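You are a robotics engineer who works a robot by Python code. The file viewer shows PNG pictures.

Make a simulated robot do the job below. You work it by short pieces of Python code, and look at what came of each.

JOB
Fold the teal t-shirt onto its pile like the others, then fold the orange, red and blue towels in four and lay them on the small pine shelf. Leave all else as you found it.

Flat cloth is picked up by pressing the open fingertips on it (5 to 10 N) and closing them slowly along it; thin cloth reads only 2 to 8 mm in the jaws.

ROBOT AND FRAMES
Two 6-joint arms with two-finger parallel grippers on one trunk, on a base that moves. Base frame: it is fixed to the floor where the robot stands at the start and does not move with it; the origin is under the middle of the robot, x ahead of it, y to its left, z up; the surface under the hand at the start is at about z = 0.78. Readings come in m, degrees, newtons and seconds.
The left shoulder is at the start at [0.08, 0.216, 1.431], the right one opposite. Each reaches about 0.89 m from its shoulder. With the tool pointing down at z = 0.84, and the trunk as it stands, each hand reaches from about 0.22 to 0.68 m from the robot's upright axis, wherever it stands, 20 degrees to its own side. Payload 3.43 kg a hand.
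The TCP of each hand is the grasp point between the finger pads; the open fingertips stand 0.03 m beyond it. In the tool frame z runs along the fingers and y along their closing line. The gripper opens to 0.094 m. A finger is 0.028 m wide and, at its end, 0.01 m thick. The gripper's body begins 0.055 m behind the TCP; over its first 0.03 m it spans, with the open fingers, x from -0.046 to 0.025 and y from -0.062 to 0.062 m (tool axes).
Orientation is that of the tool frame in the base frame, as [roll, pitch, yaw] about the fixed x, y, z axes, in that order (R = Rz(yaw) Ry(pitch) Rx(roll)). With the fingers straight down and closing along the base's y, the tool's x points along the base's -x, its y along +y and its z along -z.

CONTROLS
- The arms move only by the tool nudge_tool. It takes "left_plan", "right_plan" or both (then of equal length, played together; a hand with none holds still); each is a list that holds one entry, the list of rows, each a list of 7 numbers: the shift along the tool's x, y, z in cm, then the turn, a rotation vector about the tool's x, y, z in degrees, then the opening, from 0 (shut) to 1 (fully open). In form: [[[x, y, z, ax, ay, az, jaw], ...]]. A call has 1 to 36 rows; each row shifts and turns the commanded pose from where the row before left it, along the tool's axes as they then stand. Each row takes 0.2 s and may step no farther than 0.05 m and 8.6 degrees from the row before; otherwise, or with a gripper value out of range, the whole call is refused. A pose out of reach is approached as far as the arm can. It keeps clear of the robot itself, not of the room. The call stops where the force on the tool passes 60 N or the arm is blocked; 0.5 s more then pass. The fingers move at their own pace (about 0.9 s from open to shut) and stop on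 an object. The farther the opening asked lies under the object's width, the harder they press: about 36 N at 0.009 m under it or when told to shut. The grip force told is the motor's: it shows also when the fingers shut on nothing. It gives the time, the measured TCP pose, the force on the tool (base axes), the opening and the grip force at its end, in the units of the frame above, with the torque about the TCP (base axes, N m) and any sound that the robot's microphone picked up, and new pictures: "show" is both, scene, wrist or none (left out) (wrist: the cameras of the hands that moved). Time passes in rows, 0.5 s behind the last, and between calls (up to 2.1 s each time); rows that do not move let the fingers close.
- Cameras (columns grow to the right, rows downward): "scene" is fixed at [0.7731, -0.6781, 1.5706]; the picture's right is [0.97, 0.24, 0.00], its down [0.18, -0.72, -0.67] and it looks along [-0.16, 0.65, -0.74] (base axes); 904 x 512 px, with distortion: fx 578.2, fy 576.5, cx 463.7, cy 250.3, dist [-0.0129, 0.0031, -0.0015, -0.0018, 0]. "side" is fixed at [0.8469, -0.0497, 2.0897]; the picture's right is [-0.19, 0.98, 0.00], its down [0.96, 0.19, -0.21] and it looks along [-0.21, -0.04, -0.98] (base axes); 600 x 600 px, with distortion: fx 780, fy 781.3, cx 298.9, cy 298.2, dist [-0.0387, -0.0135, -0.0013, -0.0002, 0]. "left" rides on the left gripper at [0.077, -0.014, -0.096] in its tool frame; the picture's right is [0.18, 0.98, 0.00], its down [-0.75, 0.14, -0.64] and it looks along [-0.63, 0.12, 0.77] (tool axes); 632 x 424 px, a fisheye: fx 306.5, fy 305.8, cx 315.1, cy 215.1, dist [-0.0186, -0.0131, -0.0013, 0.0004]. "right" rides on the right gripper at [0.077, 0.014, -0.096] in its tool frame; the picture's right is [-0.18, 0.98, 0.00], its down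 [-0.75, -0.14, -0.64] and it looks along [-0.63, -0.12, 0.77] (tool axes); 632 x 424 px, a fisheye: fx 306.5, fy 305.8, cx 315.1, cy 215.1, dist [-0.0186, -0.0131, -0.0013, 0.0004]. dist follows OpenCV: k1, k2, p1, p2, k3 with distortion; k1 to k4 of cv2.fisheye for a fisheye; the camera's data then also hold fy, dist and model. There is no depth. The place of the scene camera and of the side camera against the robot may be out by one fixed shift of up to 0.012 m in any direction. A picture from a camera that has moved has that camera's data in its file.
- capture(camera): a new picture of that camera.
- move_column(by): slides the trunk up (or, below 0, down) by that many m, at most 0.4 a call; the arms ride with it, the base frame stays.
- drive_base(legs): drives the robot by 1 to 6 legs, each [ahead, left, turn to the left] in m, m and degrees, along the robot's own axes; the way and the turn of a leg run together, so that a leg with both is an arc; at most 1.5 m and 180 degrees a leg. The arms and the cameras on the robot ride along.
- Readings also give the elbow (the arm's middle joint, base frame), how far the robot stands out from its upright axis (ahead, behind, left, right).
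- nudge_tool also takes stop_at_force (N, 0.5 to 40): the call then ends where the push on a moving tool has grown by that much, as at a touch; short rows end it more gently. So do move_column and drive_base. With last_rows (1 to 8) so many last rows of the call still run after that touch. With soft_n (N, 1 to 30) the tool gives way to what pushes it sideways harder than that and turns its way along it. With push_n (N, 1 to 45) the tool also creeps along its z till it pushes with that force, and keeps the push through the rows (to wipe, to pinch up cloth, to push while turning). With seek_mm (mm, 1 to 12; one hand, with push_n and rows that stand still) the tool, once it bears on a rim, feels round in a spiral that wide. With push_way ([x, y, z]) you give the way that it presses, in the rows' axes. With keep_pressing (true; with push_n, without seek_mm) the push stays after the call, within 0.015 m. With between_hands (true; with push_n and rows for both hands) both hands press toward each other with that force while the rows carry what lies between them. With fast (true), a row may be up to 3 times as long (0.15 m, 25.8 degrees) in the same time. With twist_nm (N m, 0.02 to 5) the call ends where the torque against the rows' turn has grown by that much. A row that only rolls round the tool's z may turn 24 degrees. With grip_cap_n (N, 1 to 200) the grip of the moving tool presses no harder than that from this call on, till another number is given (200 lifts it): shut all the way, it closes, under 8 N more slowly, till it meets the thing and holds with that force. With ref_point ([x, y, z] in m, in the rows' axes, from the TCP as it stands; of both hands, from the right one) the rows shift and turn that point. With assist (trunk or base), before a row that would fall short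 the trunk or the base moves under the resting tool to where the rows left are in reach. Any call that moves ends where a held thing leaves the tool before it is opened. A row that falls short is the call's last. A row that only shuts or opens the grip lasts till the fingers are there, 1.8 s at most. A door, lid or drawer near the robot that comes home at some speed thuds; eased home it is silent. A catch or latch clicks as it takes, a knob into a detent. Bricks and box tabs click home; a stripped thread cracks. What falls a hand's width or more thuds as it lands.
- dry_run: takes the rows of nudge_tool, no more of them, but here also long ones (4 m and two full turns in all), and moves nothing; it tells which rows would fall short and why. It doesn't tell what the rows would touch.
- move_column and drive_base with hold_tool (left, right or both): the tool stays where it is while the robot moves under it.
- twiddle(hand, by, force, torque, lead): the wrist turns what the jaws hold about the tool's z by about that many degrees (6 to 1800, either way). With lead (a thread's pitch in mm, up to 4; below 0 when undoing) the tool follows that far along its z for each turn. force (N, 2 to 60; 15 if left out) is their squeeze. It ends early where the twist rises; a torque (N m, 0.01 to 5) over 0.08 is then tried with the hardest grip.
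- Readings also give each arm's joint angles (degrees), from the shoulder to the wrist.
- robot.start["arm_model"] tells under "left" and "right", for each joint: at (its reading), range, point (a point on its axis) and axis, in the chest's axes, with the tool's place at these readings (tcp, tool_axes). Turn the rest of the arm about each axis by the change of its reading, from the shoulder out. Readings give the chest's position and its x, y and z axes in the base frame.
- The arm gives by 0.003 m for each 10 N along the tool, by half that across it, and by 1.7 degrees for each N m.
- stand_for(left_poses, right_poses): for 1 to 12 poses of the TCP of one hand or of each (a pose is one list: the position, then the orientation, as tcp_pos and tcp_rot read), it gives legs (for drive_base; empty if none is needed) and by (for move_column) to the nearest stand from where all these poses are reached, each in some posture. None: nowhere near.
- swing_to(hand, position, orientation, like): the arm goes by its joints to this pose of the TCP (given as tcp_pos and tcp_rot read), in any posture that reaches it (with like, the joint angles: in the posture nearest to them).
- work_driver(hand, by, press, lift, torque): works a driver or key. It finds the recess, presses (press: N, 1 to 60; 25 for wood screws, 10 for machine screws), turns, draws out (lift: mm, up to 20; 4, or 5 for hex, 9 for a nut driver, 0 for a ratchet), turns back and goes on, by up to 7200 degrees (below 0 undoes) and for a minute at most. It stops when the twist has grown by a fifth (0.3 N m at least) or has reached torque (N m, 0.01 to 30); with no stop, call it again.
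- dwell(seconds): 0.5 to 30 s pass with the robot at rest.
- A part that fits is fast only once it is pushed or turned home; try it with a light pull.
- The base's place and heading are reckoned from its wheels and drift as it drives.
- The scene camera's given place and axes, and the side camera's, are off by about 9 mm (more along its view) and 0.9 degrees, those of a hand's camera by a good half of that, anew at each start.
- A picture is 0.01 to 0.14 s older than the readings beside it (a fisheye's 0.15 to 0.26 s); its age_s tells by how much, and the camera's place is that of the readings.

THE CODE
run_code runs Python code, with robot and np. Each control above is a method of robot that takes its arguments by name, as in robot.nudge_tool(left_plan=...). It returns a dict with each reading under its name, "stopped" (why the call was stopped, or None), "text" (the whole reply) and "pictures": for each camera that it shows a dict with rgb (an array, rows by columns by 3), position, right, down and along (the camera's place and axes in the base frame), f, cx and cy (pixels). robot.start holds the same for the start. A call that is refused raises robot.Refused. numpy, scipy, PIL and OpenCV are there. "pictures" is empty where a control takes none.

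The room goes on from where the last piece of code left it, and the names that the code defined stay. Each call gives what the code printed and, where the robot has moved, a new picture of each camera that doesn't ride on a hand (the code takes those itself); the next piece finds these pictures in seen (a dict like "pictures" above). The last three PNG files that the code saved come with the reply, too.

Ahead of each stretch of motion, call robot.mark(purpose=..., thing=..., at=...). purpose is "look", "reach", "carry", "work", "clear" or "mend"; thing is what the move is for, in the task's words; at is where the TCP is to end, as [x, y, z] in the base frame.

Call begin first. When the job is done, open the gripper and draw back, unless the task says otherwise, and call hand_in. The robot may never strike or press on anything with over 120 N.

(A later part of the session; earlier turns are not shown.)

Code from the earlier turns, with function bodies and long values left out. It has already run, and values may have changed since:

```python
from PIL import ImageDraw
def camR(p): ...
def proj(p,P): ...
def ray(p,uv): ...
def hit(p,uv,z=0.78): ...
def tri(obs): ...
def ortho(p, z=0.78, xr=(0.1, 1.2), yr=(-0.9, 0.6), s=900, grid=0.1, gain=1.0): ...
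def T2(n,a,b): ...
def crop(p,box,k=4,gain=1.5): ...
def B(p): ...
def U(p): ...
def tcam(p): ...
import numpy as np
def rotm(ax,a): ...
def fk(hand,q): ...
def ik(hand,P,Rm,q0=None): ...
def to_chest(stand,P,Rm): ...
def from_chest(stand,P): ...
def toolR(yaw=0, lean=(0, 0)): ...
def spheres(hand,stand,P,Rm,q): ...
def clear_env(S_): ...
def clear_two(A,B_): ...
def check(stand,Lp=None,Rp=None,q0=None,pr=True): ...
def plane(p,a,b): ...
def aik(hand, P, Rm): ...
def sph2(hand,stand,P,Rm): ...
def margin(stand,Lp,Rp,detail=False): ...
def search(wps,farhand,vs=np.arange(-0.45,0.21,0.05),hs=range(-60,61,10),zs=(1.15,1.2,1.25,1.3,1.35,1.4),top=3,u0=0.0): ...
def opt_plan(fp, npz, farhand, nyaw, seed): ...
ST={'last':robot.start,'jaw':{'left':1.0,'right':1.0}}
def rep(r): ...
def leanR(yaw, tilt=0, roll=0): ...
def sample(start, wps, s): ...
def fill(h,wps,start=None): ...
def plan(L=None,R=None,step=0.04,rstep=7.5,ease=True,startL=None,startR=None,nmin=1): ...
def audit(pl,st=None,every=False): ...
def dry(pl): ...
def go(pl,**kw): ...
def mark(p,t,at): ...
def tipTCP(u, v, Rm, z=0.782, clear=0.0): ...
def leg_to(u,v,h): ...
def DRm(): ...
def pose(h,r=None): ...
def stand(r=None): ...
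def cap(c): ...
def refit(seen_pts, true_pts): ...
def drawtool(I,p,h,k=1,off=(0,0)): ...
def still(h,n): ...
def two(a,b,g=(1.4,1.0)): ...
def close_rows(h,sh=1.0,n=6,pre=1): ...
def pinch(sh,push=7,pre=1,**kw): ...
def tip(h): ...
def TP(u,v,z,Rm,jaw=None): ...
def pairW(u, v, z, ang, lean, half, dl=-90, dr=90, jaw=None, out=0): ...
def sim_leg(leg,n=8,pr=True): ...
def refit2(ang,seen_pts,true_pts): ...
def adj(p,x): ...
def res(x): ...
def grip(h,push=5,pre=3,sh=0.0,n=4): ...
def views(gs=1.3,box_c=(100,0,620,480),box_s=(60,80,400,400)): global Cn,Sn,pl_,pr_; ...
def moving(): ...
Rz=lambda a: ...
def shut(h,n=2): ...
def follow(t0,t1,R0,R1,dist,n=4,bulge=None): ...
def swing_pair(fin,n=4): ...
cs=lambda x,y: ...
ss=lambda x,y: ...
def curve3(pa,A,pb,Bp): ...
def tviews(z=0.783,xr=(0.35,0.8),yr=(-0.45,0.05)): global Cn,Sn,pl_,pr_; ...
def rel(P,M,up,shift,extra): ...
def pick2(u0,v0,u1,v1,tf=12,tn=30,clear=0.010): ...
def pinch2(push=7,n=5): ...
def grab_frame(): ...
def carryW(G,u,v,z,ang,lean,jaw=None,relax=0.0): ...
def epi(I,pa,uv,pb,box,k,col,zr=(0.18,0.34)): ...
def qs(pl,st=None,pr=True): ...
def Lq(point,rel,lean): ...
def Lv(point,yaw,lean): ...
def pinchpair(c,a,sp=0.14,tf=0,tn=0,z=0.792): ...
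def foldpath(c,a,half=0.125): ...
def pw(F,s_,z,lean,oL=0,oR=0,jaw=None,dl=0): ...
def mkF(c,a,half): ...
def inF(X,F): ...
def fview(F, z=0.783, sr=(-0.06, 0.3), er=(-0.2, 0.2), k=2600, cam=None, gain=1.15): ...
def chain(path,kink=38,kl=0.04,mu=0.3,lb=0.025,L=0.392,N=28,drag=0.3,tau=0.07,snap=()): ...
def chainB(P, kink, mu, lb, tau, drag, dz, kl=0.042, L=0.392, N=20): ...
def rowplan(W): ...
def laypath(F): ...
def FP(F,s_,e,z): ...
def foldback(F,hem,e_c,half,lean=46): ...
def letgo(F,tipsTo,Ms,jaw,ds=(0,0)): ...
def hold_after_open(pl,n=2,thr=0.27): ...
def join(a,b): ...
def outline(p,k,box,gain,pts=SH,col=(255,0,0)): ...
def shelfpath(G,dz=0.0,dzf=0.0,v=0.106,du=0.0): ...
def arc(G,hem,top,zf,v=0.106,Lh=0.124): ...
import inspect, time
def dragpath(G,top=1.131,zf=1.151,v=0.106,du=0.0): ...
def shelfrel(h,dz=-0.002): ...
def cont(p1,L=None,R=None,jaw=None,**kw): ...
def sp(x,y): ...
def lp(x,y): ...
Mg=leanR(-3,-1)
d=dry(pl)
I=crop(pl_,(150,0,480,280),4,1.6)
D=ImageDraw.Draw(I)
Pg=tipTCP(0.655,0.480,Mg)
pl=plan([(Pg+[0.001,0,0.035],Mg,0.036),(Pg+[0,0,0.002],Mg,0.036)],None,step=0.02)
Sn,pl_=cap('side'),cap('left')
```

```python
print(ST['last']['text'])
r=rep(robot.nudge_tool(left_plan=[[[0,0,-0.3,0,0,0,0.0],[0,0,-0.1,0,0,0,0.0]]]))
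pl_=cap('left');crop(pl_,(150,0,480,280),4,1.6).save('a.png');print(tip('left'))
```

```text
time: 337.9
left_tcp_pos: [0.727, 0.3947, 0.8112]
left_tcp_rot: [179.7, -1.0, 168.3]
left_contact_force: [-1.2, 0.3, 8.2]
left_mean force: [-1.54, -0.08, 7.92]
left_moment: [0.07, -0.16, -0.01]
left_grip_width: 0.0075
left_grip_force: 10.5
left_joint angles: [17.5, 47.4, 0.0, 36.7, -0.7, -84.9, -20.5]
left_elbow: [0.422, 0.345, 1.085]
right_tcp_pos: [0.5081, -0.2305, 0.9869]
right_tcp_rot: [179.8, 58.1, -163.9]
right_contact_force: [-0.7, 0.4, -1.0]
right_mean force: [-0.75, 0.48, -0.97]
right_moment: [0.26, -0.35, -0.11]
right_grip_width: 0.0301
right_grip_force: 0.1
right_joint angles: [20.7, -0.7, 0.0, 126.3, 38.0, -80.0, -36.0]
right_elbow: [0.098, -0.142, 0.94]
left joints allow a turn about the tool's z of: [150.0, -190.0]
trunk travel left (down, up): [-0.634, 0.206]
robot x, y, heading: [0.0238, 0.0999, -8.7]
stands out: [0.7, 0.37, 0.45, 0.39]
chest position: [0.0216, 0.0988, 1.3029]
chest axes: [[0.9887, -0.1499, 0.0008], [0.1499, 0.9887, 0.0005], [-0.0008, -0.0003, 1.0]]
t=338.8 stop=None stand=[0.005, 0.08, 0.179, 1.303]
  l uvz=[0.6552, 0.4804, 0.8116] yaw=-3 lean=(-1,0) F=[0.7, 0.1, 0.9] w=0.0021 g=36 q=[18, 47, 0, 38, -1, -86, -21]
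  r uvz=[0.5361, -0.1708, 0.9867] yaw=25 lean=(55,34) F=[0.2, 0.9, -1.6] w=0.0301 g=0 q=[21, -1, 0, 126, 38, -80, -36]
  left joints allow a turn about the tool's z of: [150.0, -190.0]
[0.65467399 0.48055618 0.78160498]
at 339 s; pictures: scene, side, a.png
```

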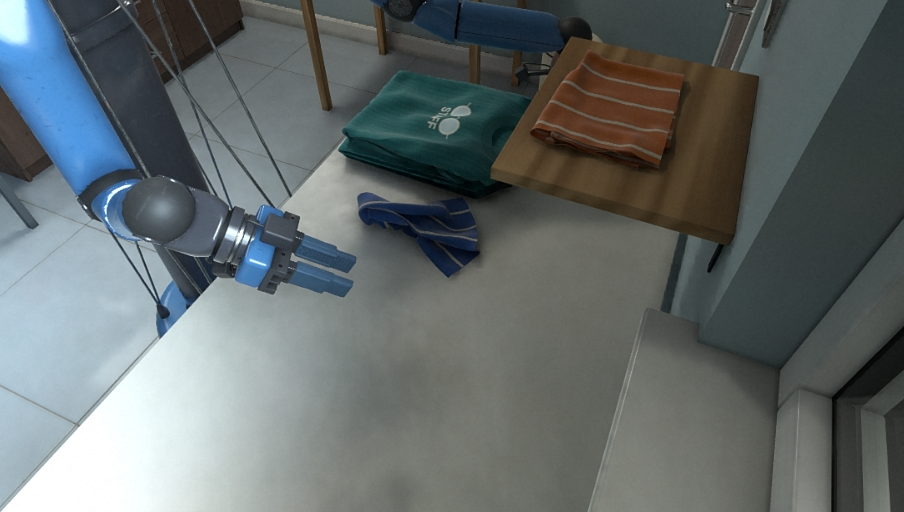

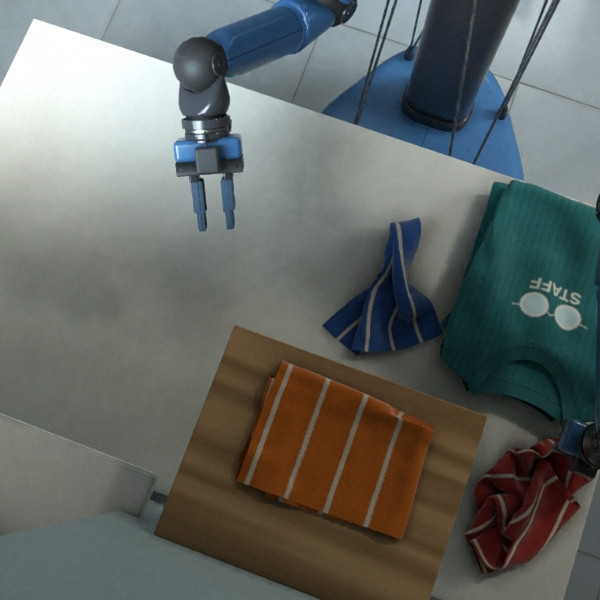

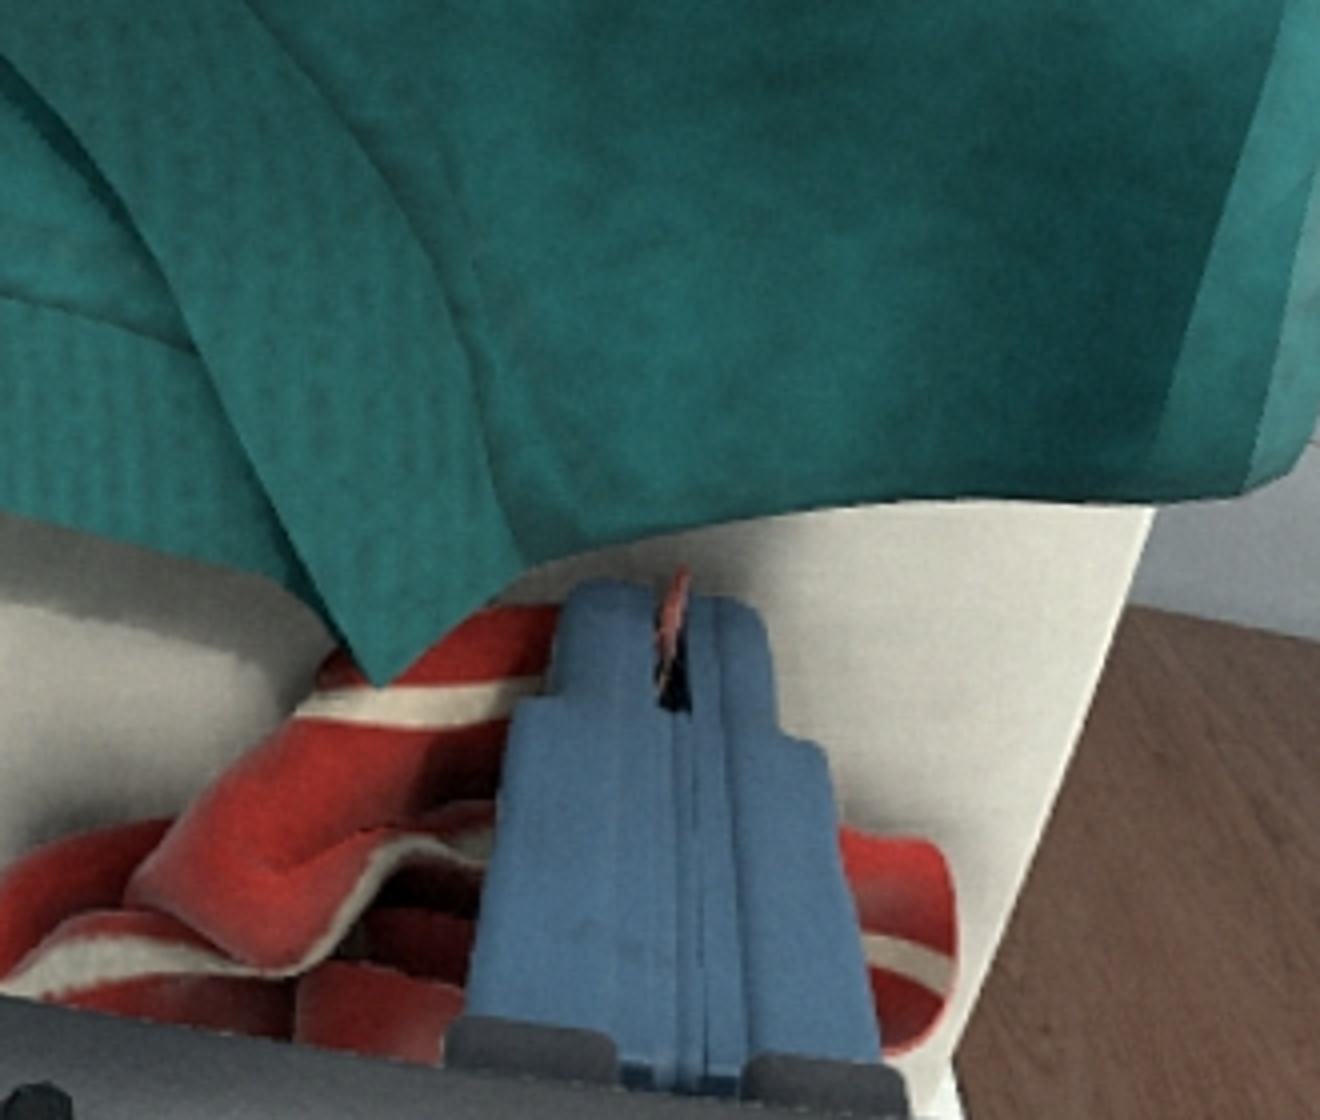

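```python
def Lp_(u,v,z,lean,yaw=-3,dirn=None):
    s=stand();sh=np.array([s[0]+0.08,s[1]+0.216]);a=np.degrees(np.arctan2(v-sh[1],u-sh[0])) if dirn is None else dirn
    return TP(u,v,z,Lv(a,yaw,lean))
Lw=[Lp_(0.675,0.477,0.83,5),Lp_(0.725,0.465,0.98,15),Lp_(0.74,0.45,1.175,26)]
pl=plan(Lw,None,step=0.035)
d=dry(pl);audit(pl);q=qs(pl)
```

```text
DRY every row is in reach
rows 13 tightest [((0.004, 13), 'leftj6'), ((0.015, 0), 'leftreach'), ((0.057, 0), 'rightcol'), ((0.075, 0), 'lefttable'), ((0.081, 1), 'rightel')]
left
[[  17   47   38   -1  -86  -21    0]
 [  17   44   45    0  -88  -20    0]
 [  17   44   52    0  -91  -20    0]
 [  16   44   57    0  -93  -19    0]
 [  16   46   60    0  -96  -19    0]
 [  15   47   62    0  -98  -18    0]
 [  15   49   65    0 -100  -18    0]
 [  14   51   68    0 -103  -18    0]
 [  14   52   71    0 -105  -17    0]
 [  14   54   74    0 -108  -17    0]
 [  14   56   76    0 -110  -17    0]
 [  13   59   77    0 -112  -16    0]
 [  13   61   78    0 -113  -16    0]
 [  13   62   78    0 -114  -16    0]]
at 339 s; pictures: scene, side
```

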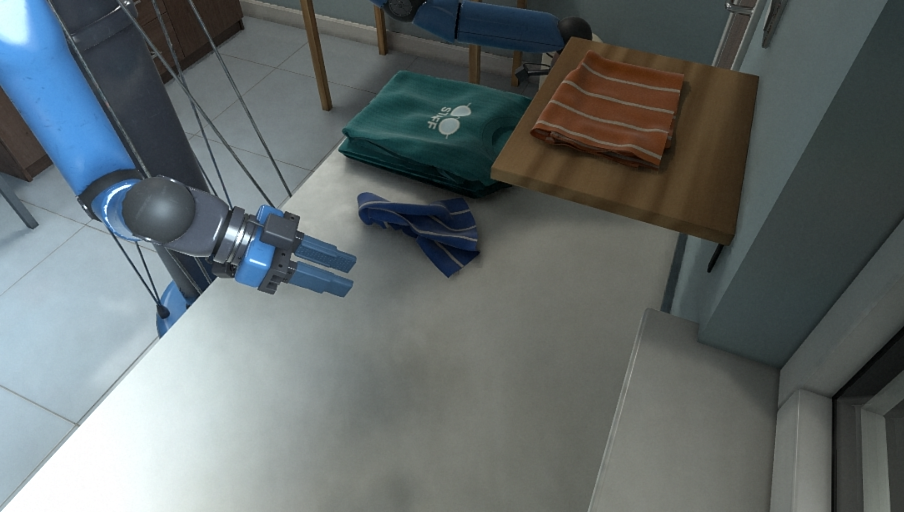

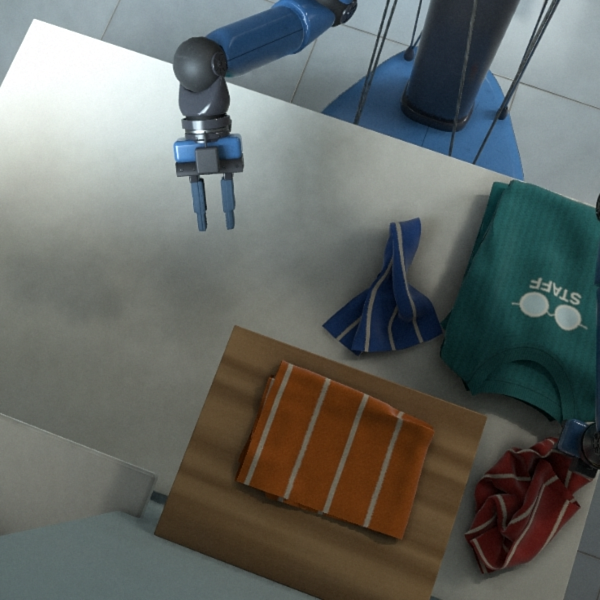

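```python
Lw=[Lp_(0.675,0.477,0.83,5),Lp_(0.725,0.465,0.98,17),Lp_(0.745,0.45,1.175,31)]
pl=plan(Lw,None,step=0.035)
mark('carry','red towel',Lw[-1][0]+[0,0,0.2])
go(pl)
print(ST['last']['left_grip_width'])
r=rep(robot.move_column(by=0.20))
Sn,Cn,pl_,pr_=cap('side'),cap('scene'),cap('left'),cap('right')
crop(Sn,(400,340,600,600),5,1.6).save('a.png');crop(Cn,(440,0,780,200),4,1.5).save('b.png');two(pl_,pr_,(1.3,1.3)).save('c.png');print(tip('left'))
```

```text
t=341.8 stop=None stand=[0.005, 0.081, 0.179, 1.303]
  l uvz=[0.7299, 0.4485, 1.2004] yaw=-1 lean=(30,7) F=[-1.1, 0.2, -4.1] w=0.0021 g=36 q=[13, 60, 0, 82, 1, -111, -16]
  r uvz=[0.5362, -0.1707, 0.9865] yaw=25 lean=(55,34) F=[-0.3, 0.8, -1.7] w=0.0301 g=0 q=[21, -1, 0, 126, 38, -80, -36]
  left joints allow a turn about the tool's z of: [150.0, -180.0]
0.0021
t=344.9 stop=None stand=[0.006, 0.08, 0.179, 1.502]
  l uvz=[0.7302, 0.4485, 1.399] yaw=-1 lean=(30,7) F=[-2.0, -0.2, -3.1] w=0.0021 g=36 q=[13, 59, 0, 82, 1, -110, -16]
  r uvz=[0.5365, -0.1709, 1.1855] yaw=25 lean=(55,34) F=[-0.4, 1.6, -4.2] w=0.0301 g=0 q=[21, -1, 0, 126, 38, -80, -36]
[0.74521539 0.45172905 1.37326188]
at 345 s; pictures: scene, side, a.png, b.png, c.png
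```

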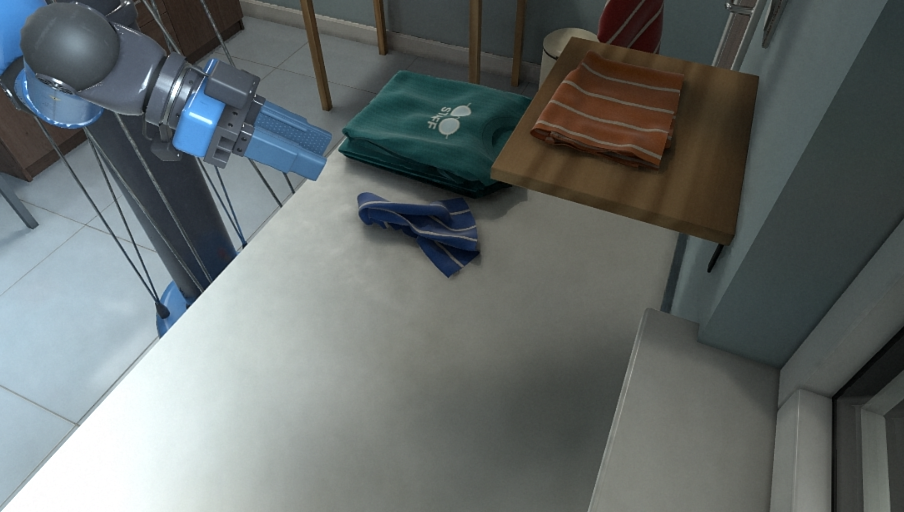

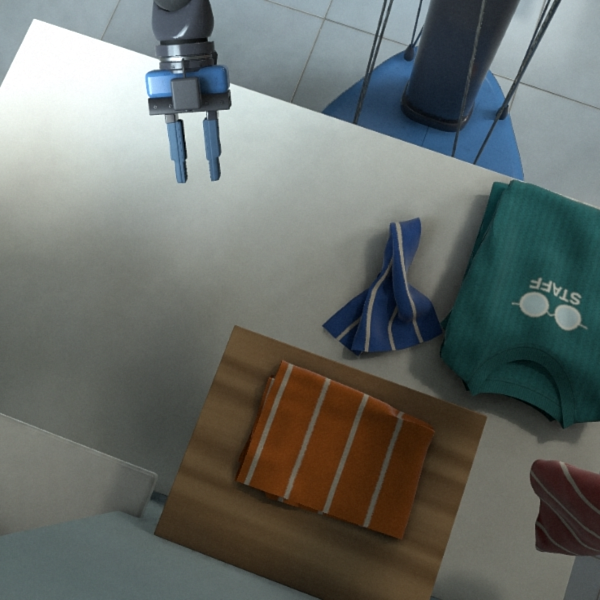

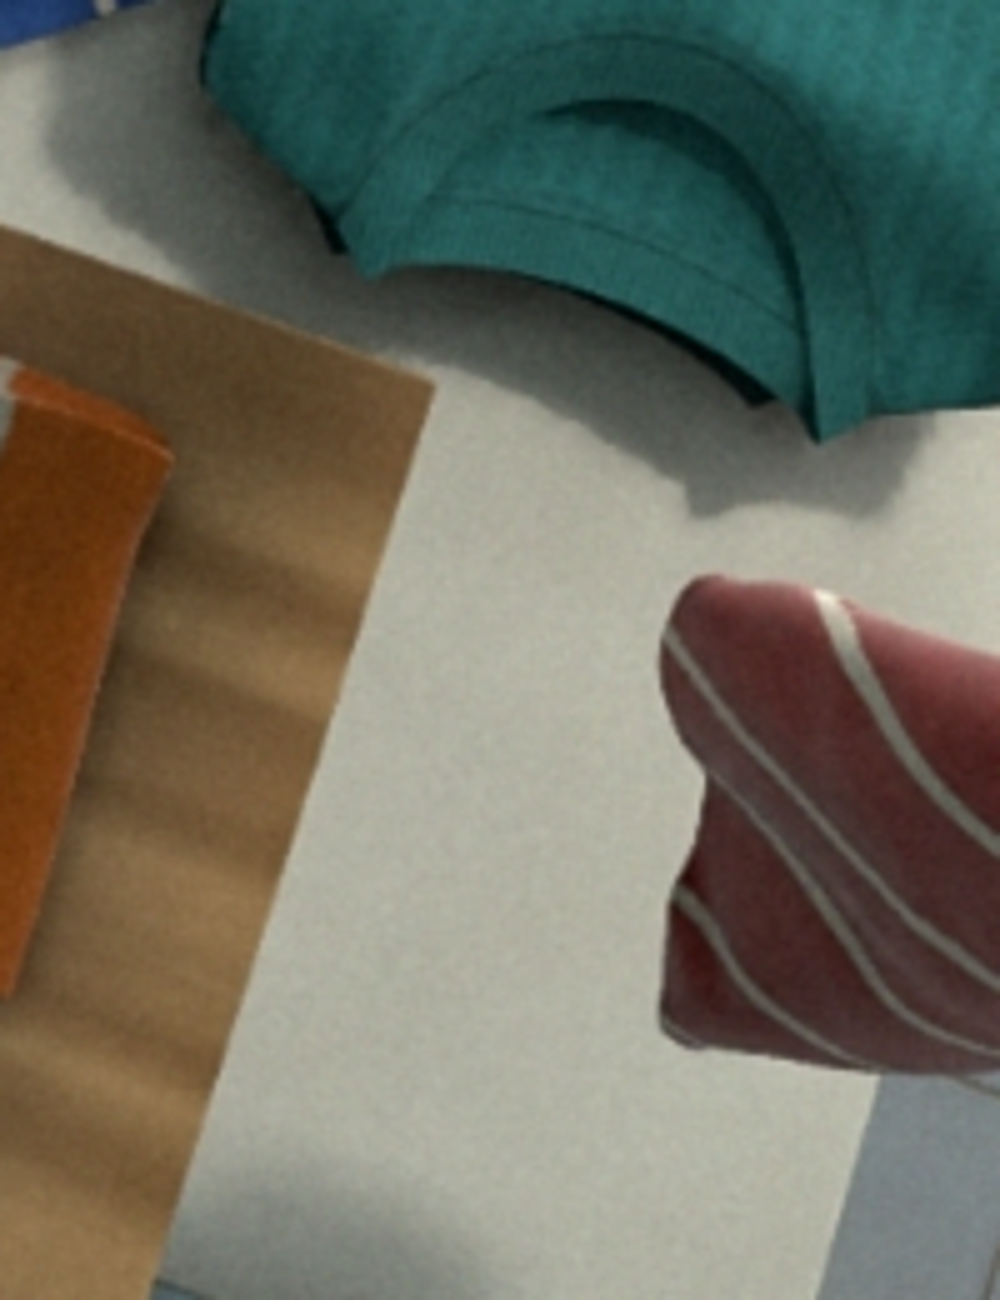

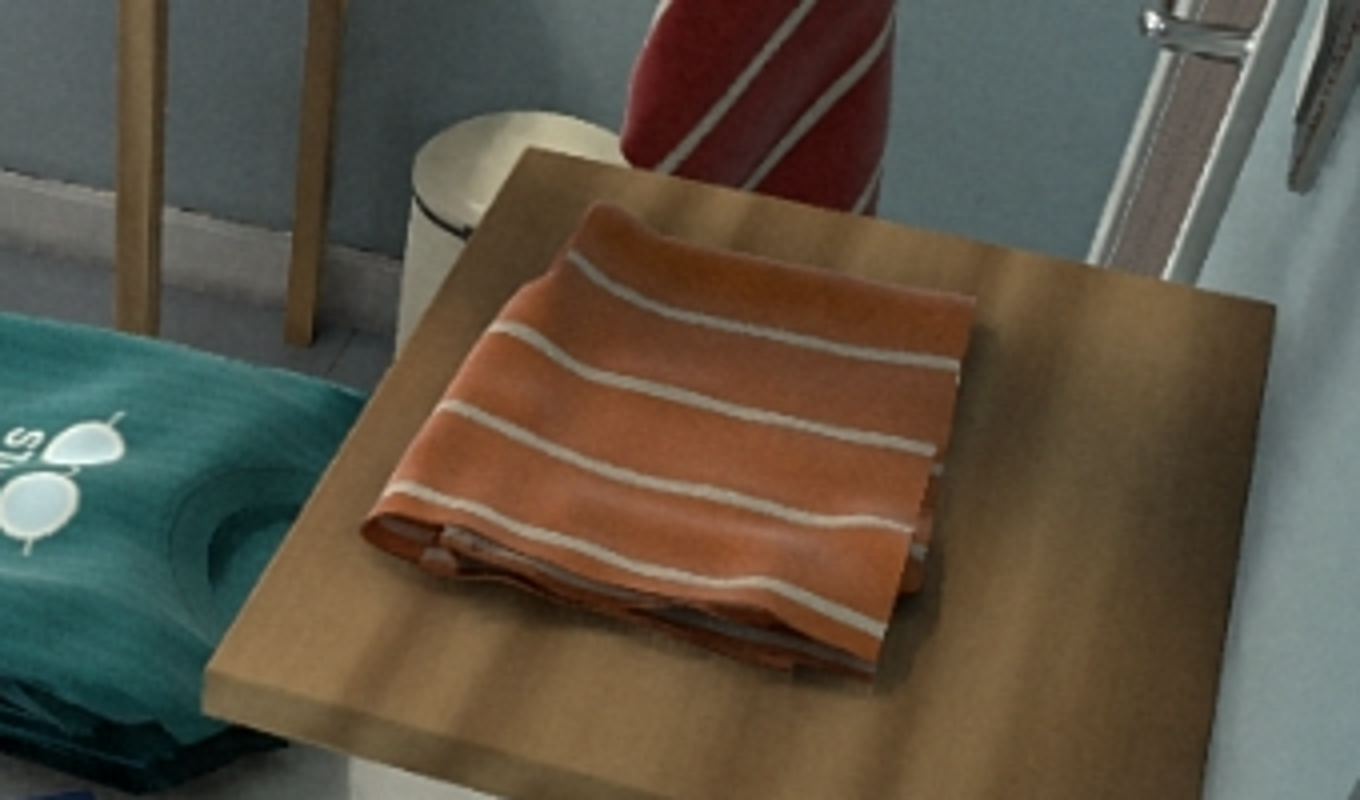

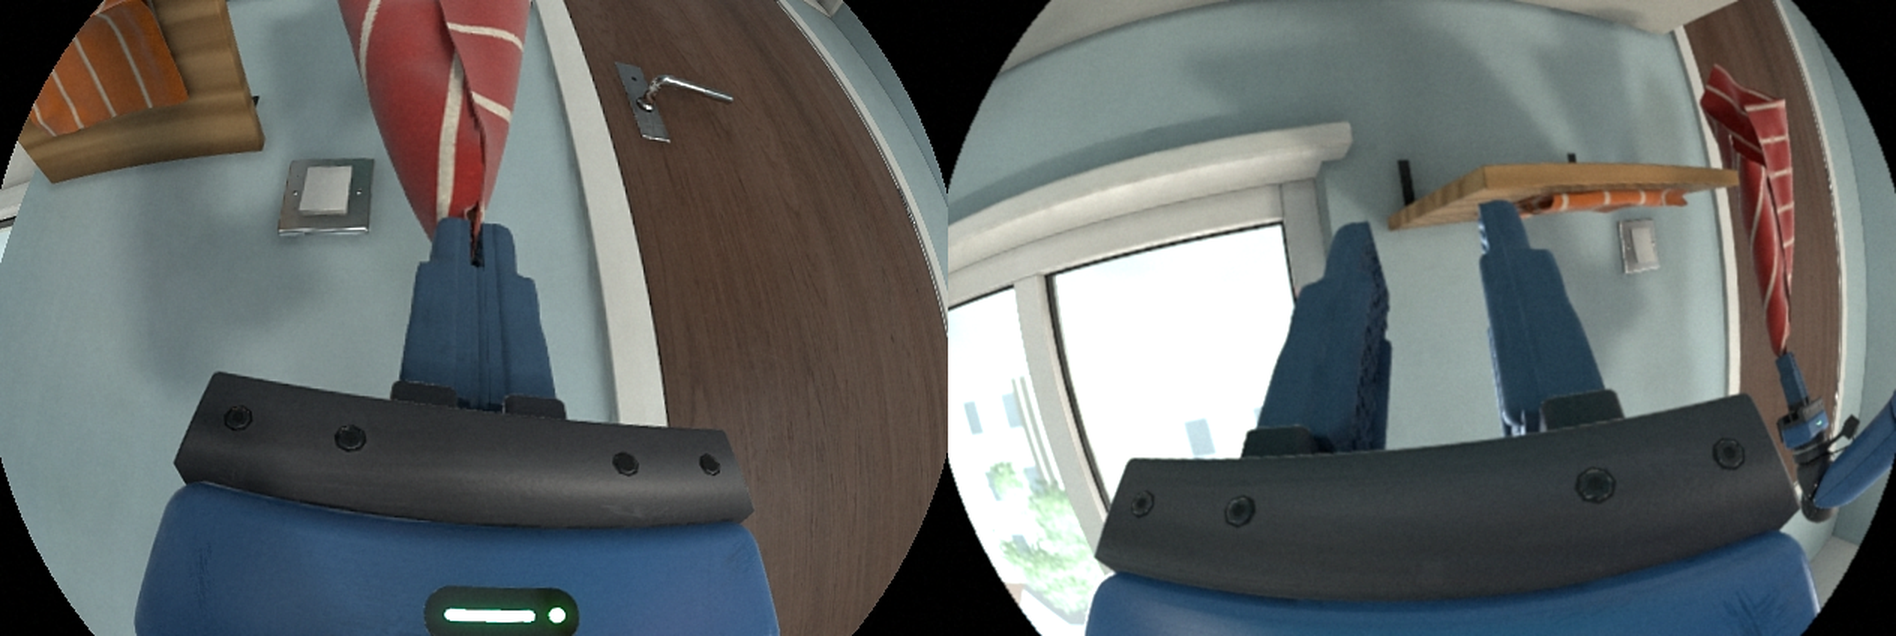

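```python
Sn,Cn,pl_,pr_=cap('side'),cap('scene'),cap('left'),cap('right')
crop(pr_,(470,20,600,260),6,1.5).rotate(180).save('a.png');crop(pl_,(200,0,400,180),6,1.3).rotate(180).save('b.png')
T=tip('left');o=np.array(pr_['position'])
for uv in ((511,44),(501,64),(557,67)):
    r_=ray(pr_,uv);t=((T-o)[:2]@r_[:2])/(r_[:2]@r_[:2]);print(uv,(o+t*r_).round(3))
```

```text
(511, 44) [0.773 0.436 0.925]
(501, 64) [0.807 0.413 0.971]
(557, 67) [0.682 0.476 0.996]
at 347 s; pictures: a.png, b.png
```

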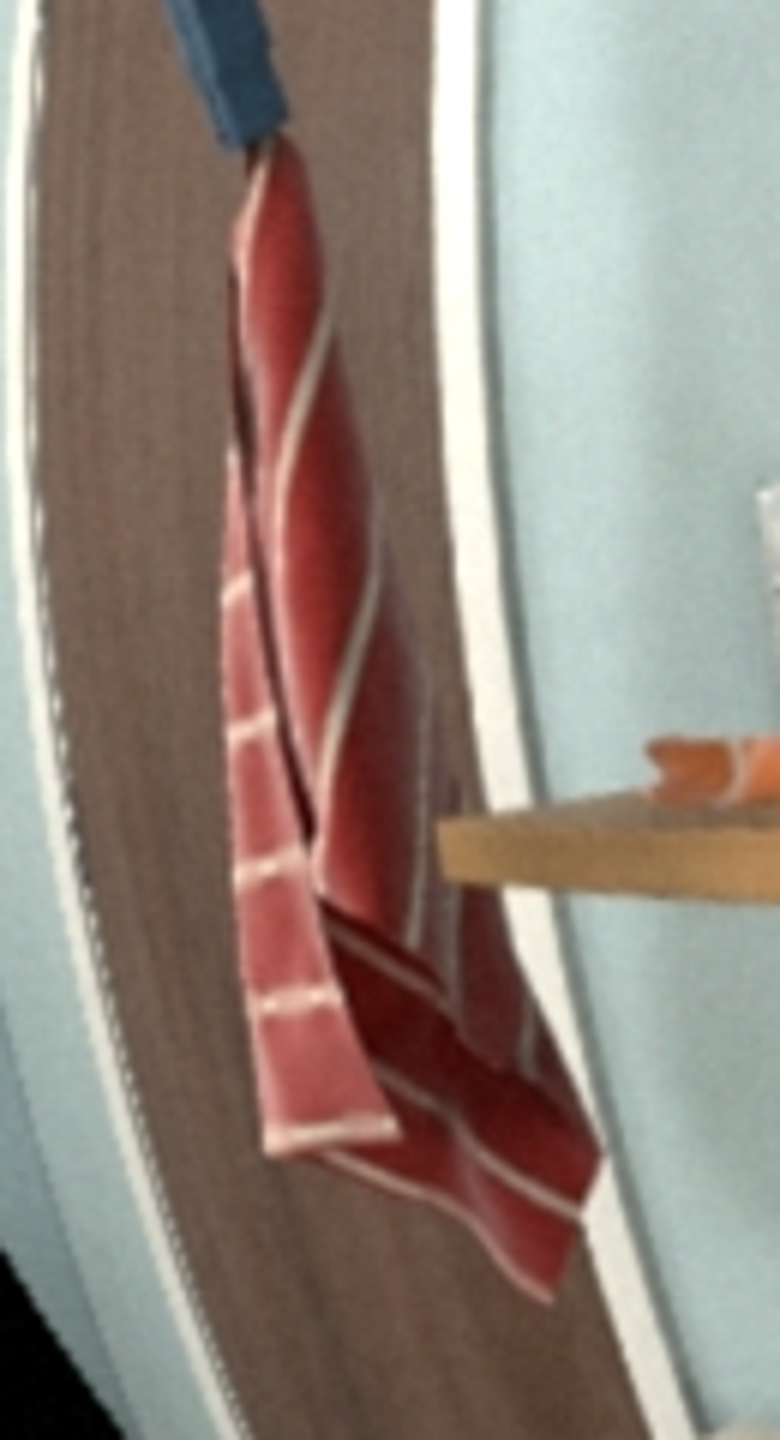

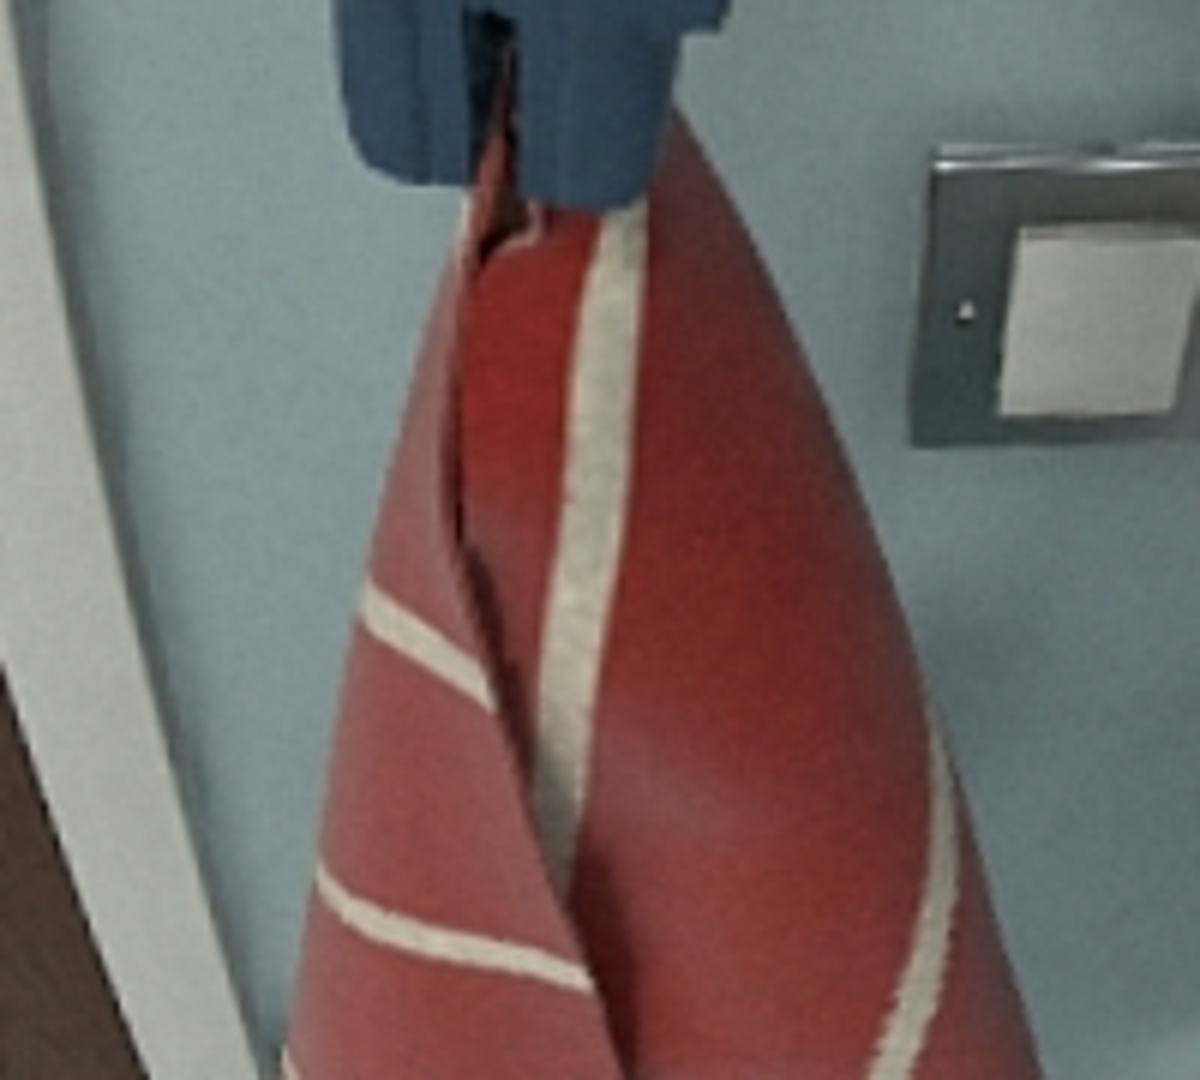

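```python
Lw=[Lp_(0.665,0.385,1.365,40,-3,10),Lp_(0.595,0.26,1.35,47,-3,6),Lp_(0.585,0.10,1.32,48,-3,2)]
pl=plan(Lw,None,step=0.035)
d=dry(pl);audit(pl);q=qs(pl)
print(leg_to(-0.03,-0.151,0))
```

```text
DRY left hand would fall short: row 3, 4, 5, 6, 7 (row 3: joint 5 at its end (1 is at the shoulder); short by 0.013 m and 1.0 degrees; another posture of the arm reaches the last pose; with assist the robot looks for a place from which the rows are in reach)
rows 14 tightest [((-0.019, 7), 'leftj6'), ((0.049, 14), 'leftcol'), ((0.056, 8), 'leftel'), ((0.057, 0), 'rightcol'), ((0.081, 0), 'rightel')]
left
[[  13   59   82    1 -110  -16    0]
 [  13   56   89    1 -112  -16    0]
 [  12   51   99    1 -115  -15    0]
 [  10   46  108    0 -115  -13    0]
 [   7   42  115   -2 -115  -12    1]
 [   5   38  122   -3 -115  -10    1]
 [   1   35  127   -5 -115   -8    1]
 [  -3   32  131   -8 -115   -7    1]
 [  -8   31  133  -12 -115   -5    1]
 [ -13   30  133  -15 -115   -2    1]
 [ -18   30  132  -18 -115    0    0]
 [ -23   30  130  -21 -114    3    0]
 [ -28   30  128  -24 -112    6    0]
 [ -31   30  126  -25 -110    9    0]
 [ -32   30  124  -26 -110   10    0]]
[-0.0360937278577545, -0.2313501340017776, -0.17885855127688263]
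at 347 s; pictures: scene, side
```

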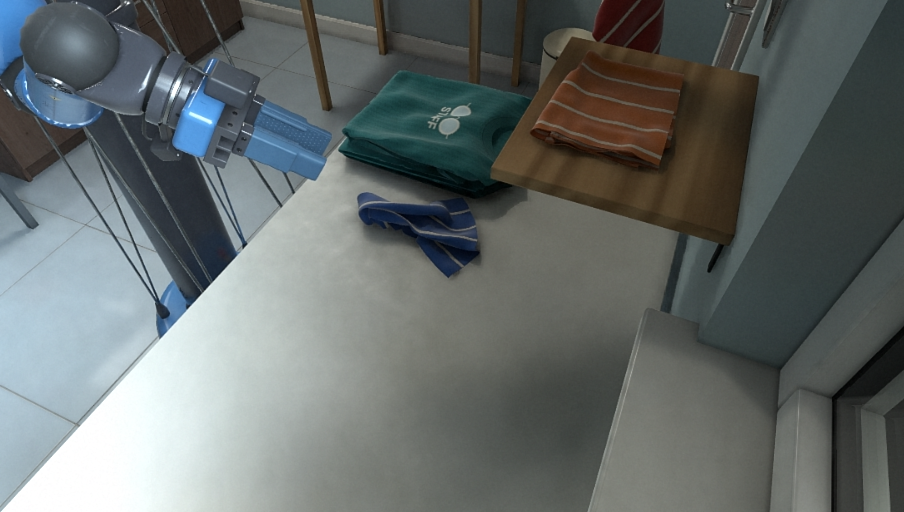

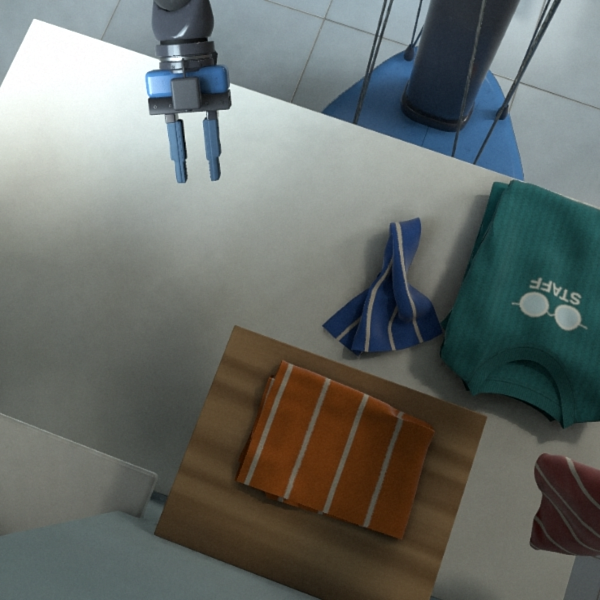

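```python
def cF(c,a,half): return dict(a=a,half=half,e0=np.array(c,float))
def stepsB(c,a,sgn=-1,Ll=0.39,Ww=0.28):
    F1=cF(c,a+90*sgn,Ll/2-0.012);F2=cF(c,a,Ww/2-0.012)
    lay=[pw(F1,Ww/2+0.02,0.78+Ww+0.005,50),pw(F1,0.03,0.95,48),pw(F1,-Ww/2+0.015,0.80,46)]
    fold=[pw(F2,Ll/2-0.01,0.785,5),pw(F2,0.0,0.95,28),pw(F2,-Ll/2+0.02,0.80,46)]
    pin=[[TP(*FP(F2,-0.035,0,0.785),leanR(a+180,-4)),TP(*FP(F2,-0.182,0,0.785),leanR(a,3))]]
    return lay,fold,pin
def mg(st,Ws,chs=(1.30,1.37,1.44,1.5)):
    best=(-9,)
    for ch in chs:
        m=min(margin((st[0],st[1],st[2],ch),w[0][:2],w[1][:2]) for w in Ws)
        if m>best[0]: best=(m,ch)
    return best
t0=time.time();S3=stepsB((0.55,-0.25),40);print([mg((-0.03,-0.2,-10),w) for w in S3],time.time()-t0)
print(margin((-0.03,-0.2,-10,1.4),S3[0][0][0][:2],S3[0][0][1][:2],True))
```

```text
[(np.float64(-0.009480887525885662), 1.37), (np.float64(-0.13724236119052824), 1.3), (np.float64(0.042114313053807945), 1.37)] 0.020421266555786133
[(0.028, 'leftshelf'), (0.052, 'leftreach'), (0.053, 'rightcol')]
at 347 s; pictures: none, as the robot has not moved
```

```python
import itertools
def foot_ok(c,a,Ll=0.39,Ww=0.28):
    P=np.array([np.array(c)+Rz(a)[:2,:2]@[x*Ll/2,y*Ww/2] for x in(-1,1) for y in(-1,1)])
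    return P[:,0].min()>0.262 and P[:,1].min()>-0.65 and P[:,1].max()<0.0
res=[];t0=time.time()
for a,sgn in ((10,-1),(25,-1),(40,-1),(55,-1),(-10,1),(-25,1),(-40,1),(-55,1)):
  for cu in(0.47,0.51,0.55):
    for cv in(-0.22,-0.26,-0.32,-0.38):
      if not foot_ok((cu,cv),a): continue
      S3=stepsB((cu,cv),a,sgn)
      for u0,v0,h in itertools.product((-0.10,-0.05,0.0),(-0.45,-0.35,-0.25,-0.15,-0.05),(-20,0,20)):
        m=[mg((u0,v0,h),w,(1.36,1.5)) for w in S3[:2]]
        res.append((min(x[0] for x in m),a,sgn,cu,cv,u0,v0,h,m))
res.sort(key=lambda x:-x[0]);print(time.time()-t0,len(res))
for a in (10,25,40,55,-10,-25,-40,-55):
    for x in [x for x in res if x[1]==a][:3]: print(round(x[0],3),x[1:8],[(round(float(y[0]),3),y[1]) for y in x[8]])
```

```text
20.725465297698975 2520
-0.058 (10, -1, 0.51, -0.26, 0.0, -0.05, 0) [(-0.045, 1.36), (-0.058, 1.36)]
-0.058 (10, -1, 0.55, -0.38, 0.0, -0.25, 0) [(-0.058, 1.36), (-0.056, 1.36)]
-0.06 (10, -1, 0.51, -0.38, 0.0, -0.15, 0) [(-0.056, 1.36), (-0.06, 1.36)]
-0.051 (25, -1, 0.51, -0.38, 0.0, -0.35, 0) [(-0.039, 1.5), (-0.051, 1.36)]
-0.055 (25, -1, 0.51, -0.22, 0.0, -0.15, 0) [(-0.035, 1.5), (-0.055, 1.36)]
-0.055 (25, -1, 0.51, -0.32, 0.0, -0.25, 0) [(-0.035, 1.5), (-0.055, 1.36)]
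-0.052 (40, -1, 0.51, -0.26, 0.0, -0.35, 20) [(-0.05, 1.36), (-0.052, 1.36)]
-0.054 (40, -1, 0.55, -0.32, 0.0, -0.35, 20) [(-0.013, 1.36), (-0.054, 1.36)]
-0.057 (40, -1, 0.51, -0.32, -0.05, -0.35, 20) [(-0.022, 1.36), (-0.057, 1.36)]
-0.059 (55, -1, 0.51, -0.26, 0.0, -0.35, 20) [(-0.017, 1.36), (-0.059, 1.36)]
-0.06 (55, -1, 0.55, -0.32, 0.0, -0.35, 20) [(0.011, 1.36), (-0.06, 1.36)]
-0.063 (55, -1, 0.51, -0.32, 0.0, -0.25, 0) [(-0.004, 1.36), (-0.063, 1.36)]
-0.058 (-10, 1, 0.55, -0.22, 0.0, -0.35, 0) [(-0.058, 1.36), (-0.056, 1.36)]
-0.058 (-10, 1, 0.55, -0.32, 0.0, -0.45, 0) [(-0.058, 1.36), (-0.056, 1.36)]
-0.06 (-10, 1, 0.51, -0.22, 0.0, -0.45, 0) [(-0.056, 1.36), (-0.06, 1.36)]
-0.051 (-25, 1, 0.51, -0.22, 0.0, -0.25, 0) [(-0.039, 1.5), (-0.051, 1.36)]
-0.051 (-25, 1, 0.51, -0.32, 0.0, -0.35, 0) [(-0.039, 1.5), (-0.051, 1.36)]
-0.055 (-25, 1, 0.51, -0.38, 0.0, -0.45, 0) [(-0.035, 1.5), (-0.055, 1.36)]
-0.054 (-40, 1, 0.55, -0.38, 0.0, -0.35, -20) [(-0.013, 1.36), (-0.054, 1.36)]
-0.055 (-40, 1, 0.51, -0.26, 0.0, -0.15, -20) [(-0.055, 1.36), (-0.046, 1.36)]
-0.055 (-40, 1, 0.51, -0.26, -0.05, -0.25, -20) [(-0.025, 1.36), (-0.055, 1.36)]
-0.06 (-55, 1, 0.51, -0.26, 0.0, -0.15, -20) [(-0.019, 1.36), (-0.06, 1.36)]
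-0.06 (-55, 1, 0.51, -0.26, 0.0, -0.35, 0) [(0.005, 1.36), (-0.06, 1.36)]
-0.06 (-55, 1, 0.55, -0.38, 0.0, -0.35, -20) [(0.011, 1.36), (-0.06, 1.36)]
at 347 s; pictures: none, as the robot has not moved
```

```python
for (a,cu,cv,st) in ((40,0.55,-0.32,(0,-0.35,20)),(55,0.55,-0.32,(0,-0.35,20)),(55,0.51,-0.32,(0,-0.25,0)),(70,0.55,-0.32,(-0.03,-0.25,0)),(90,0.55,-0.28,(-0.03,-0.25,0))):
    S3=stepsB((cu,cv),a,-1);print(a,cu,cv,st)
    for nm,Ws in zip(('lay','fold','pin'),S3):
        for w in Ws: print('  ',nm,[margin((*st,ch),w[0][:2],w[1][:2],True)[:2] for ch in(1.36,1.5)])
```

```text
40 0.55 -0.32 (0, -0.35, 20)
   lay [[(-0.013, 'leftreach'), (0.01, 'rightj6')], [(-0.054, 'leftreach'), (0.037, 'rightcol')]]
   lay [[(-0.008, 'rightj6'), (0.034, 'leftreach')], [(-0.032, 'leftreach'), (0.048, 'rightcol')]]
   lay [[(-0.011, 'rightj6'), (0.007, 'rightcol')], [(-0.065, 'leftreach'), (0.006, 'rightcol')]]
   fold [[(-0.048, 'rightreach'), (-0.002, 'leftreach')], [(-0.123, 'rightreach'), (-0.081, 'leftreach')]]
   fold [[(0.026, 'leftcol'), (0.028, 'leftj6')], [(0.026, 'leftcol'), (0.071, 'rightcol')]]
   fold [[(-0.054, 'leftcol'), (-0.016, 'rightcol')], [(-0.055, 'leftcol'), (0.023, 'leftreach')]]
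   pin [[(0.026, 'leftreach'), (0.028, 'leftcol')], [(-0.056, 'leftreach'), (0.028, 'leftcol')]]
55 0.55 -0.32 (0, -0.35, 20)
   lay [[(0.027, 'leftreach'), (0.039, 'rightel')], [(-0.017, 'leftreach'), (0.037, 'rightcol')]]
   lay [[(0.048, 'rightcol'), (0.052, 'rightel')], [(0.017, 'leftreach'), (0.049, 'rightcol')]]
   lay [[(0.011, 'rightcol'), (0.035, 'lefttable')], [(-0.006, 'leftreach'), (0.011, 'rightcol')]]
   fold [[(-0.058, 'rightreach'), (0.045, 'leftreach')], [(-0.132, 'rightreach'), (-0.04, 'leftreach')]]
   fold [[(-0.002, 'leftj6'), (0.017, 'leftcol')], [(0.016, 'leftcol'), (0.068, 'two')]]
   fold [[(-0.06, 'leftcol'), (-0.047, 'two')], [(-0.063, 'leftcol'), (-0.036, 'leftreach')]]
   pin [[(0.015, 'leftreach'), (0.028, 'leftcol')], [(-0.066, 'leftreach'), (0.027, 'leftcol')]]
55 0.51 -0.32 (0, -0.25, 0)
   lay [[(0.042, 'leftshelf'), (0.053, 'rightel')], [(0.042, 'leftshelf'), (0.046, 'rightcol')]]
   lay [[(0.05, 'rightcol'), (0.05, 'rightel')], [(0.051, 'rightcol'), (0.063, 'leftcol')]]
   lay [[(-0.004, 'rightcol'), (0.035, 'lefttable')], [(-0.004, 'rightcol'), (0.035, 'lefttable')]]
   fold [[(-0.063, 'rightreach'), (0.061, 'leftcol')], [(-0.137, 'rightreach'), (0.039, 'leftreach')]]
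   fold [[(-0.046, 'leftj6'), (0.018, 'leftcol')], [(0.02, 'leftcol'), (0.039, 'leftj6')]]
   fold [[(-0.059, 'two'), (-0.052, 'leftcol')], [(-0.059, 'leftreach'), (-0.053, 'leftcol')]]
   pin [[(0.035, 'leftcol'), (0.046, 'rightcol')], [(-0.024, 'leftreach'), (0.038, 'leftcol')]]
70 0.55 -0.32 (-0.03, -0.25, 0)
   lay [[(0.003, 'leftshelf'), (0.087, 'rightcol')], [(0.003, 'leftshelf'), (0.059, 'leftreach')]]
   lay [[(0.046, 'rightcol'), (0.066, 'leftcol')], [(0.042, 'rightcol'), (0.064, 'leftcol')]]
   lay [[(0.035, 'lefttable'), (0.035, 'righttable')], [(0.035, 'lefttable'), (0.035, 'righttable')]]
   fold [[(-0.118, 'rightreach'), (0.064, 'leftcol')], [(-0.187, 'rightreach'), (0.027, 'leftreach')]]
   fold [[(-0.045, 'leftj6'), (-0.006, 'two')], [(0.006, 'rightreach'), (0.023, 'two')]]
   fold [[(-0.057, 'leftreach'), (-0.02, 'leftcol')], [(-0.14, 'leftreach'), (-0.086, 'rightreach')]]
   pin [[(0.003, 'leftreach'), (0.049, 'two')], [(-0.077, 'leftreach'), (0.034, 'rightreach')]]
90 0.55 -0.28 (-0.03, -0.25, 0)
   lay [[(0.038, 'leftshelf'), (0.088, 'leftcol')], [(0.038, 'leftshelf'), (0.078, 'leftcol')]]
   lay [[(0.053, 'leftcol'), (0.057, 'rightcol')], [(0.051, 'leftcol'), (0.053, 'rightcol')]]
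   lay [[(0.033, 'rightcol'), (0.035, 'lefttable')], [(0.033, 'rightcol'), (0.035, 'lefttable')]]
   fold [[(-0.114, 'rightreach'), (0.052, 'leftcol')], [(-0.183, 'rightreach'), (0.056, 'leftcol')]]
   fold [[(-0.067, 'leftj6'), (-0.062, 'two')], [(-0.038, 'rightreach'), (0.005, 'two')]]
   fold [[(-0.12, 'leftreach'), (-0.078, 'rightreach')], [(-0.198, 'leftreach'), (-0.159, 'rightreach')]]
   pin [[(0.008, 'leftreach'), (0.049, 'two')], [(-0.073, 'leftreach'), (-0.012, 'rightreach')]]
at 347 s; pictures: none, as the robot has not moved
```

```python
Lw=[Lp_(0.675,0.39,1.365,46,-3,10),Lp_(0.605,0.26,1.345,56,-3,6),Lp_(0.59,0.10,1.30,54,-3,2)]
pl=plan(Lw,None,step=0.035)
d=dry(pl);audit(pl);assert 'every row' in d['text']
mark('carry','red towel',Lw[-1][0]+[-0.035,-0.31,0])
go(pl)
Sn0,Cn0,pr0=cap('side'),cap('scene'),cap('right')
r=rep(robot.drive_base(legs=[leg_to(-0.03,-0.23,0)]))
Sn,Cn,pl_,pr_=cap('side'),cap('scene'),cap('left'),cap('right')
crop(Cn0,(280,0,580,300),4,1.4).save('a.png');crop(Cn,(230,0,560,400),3,1.4).save('b.png');two(pl_,pr_,(1.3,1.3)).save('c.png');print(tip('left'),tip('right'))
```

```text
DRY every row is in reach
rows 14 tightest [((0.014, 2), 'leftj6'), ((0.044, 14), 'leftcol'), ((0.047, 8), 'leftel'), ((0.057, 0), 'rightcol'), ((0.081, 0), 'rightel')]
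t=350.1 stop=None stand=[0.005, 0.08, 0.185, 1.503]
  l uvz=[0.5664, 0.0985, 1.3176] yaw=-1 lean=(54,3) F=[-1.0, -0.8, -0.9] w=0.0021 g=36 q=[-33, 24, 0, 125, -28, -99, 12]
  r uvz=[0.5365, -0.1713, 1.1861] yaw=25 lean=(55,34) F=[0.7, 1.6, -3.4] w=0.0301 g=0 q=[21, -1, 0, 126, 38, -80, -36]
  left joints allow a turn about the tool's z of: [180.0, -160.0]
t=353.1 stop=None stand=[-0.029, -0.231, 0.208, 1.503]
  l uvz=[0.5316, -0.2121, 1.3178] yaw=-1 lean=(54,3) F=[-0.5, -1.5, -2.6] w=0.0021 g=36 q=[-33, 24, 0, 125, -28, -99, 12]
  r uvz=[0.5018, -0.4823, 1.1869] yaw=25 lean=(55,34) F=[1.7, -0.7, -2.9] w=0.0301 g=0 q=[21, -1, 0, 126, 38, -80, -36]
[ 0.55582775 -0.21117535  1.30017199] [ 0.52480168 -0.47154042  1.17100242]
at 353 s; pictures: scene, side, a.png, b.png, c.png
```

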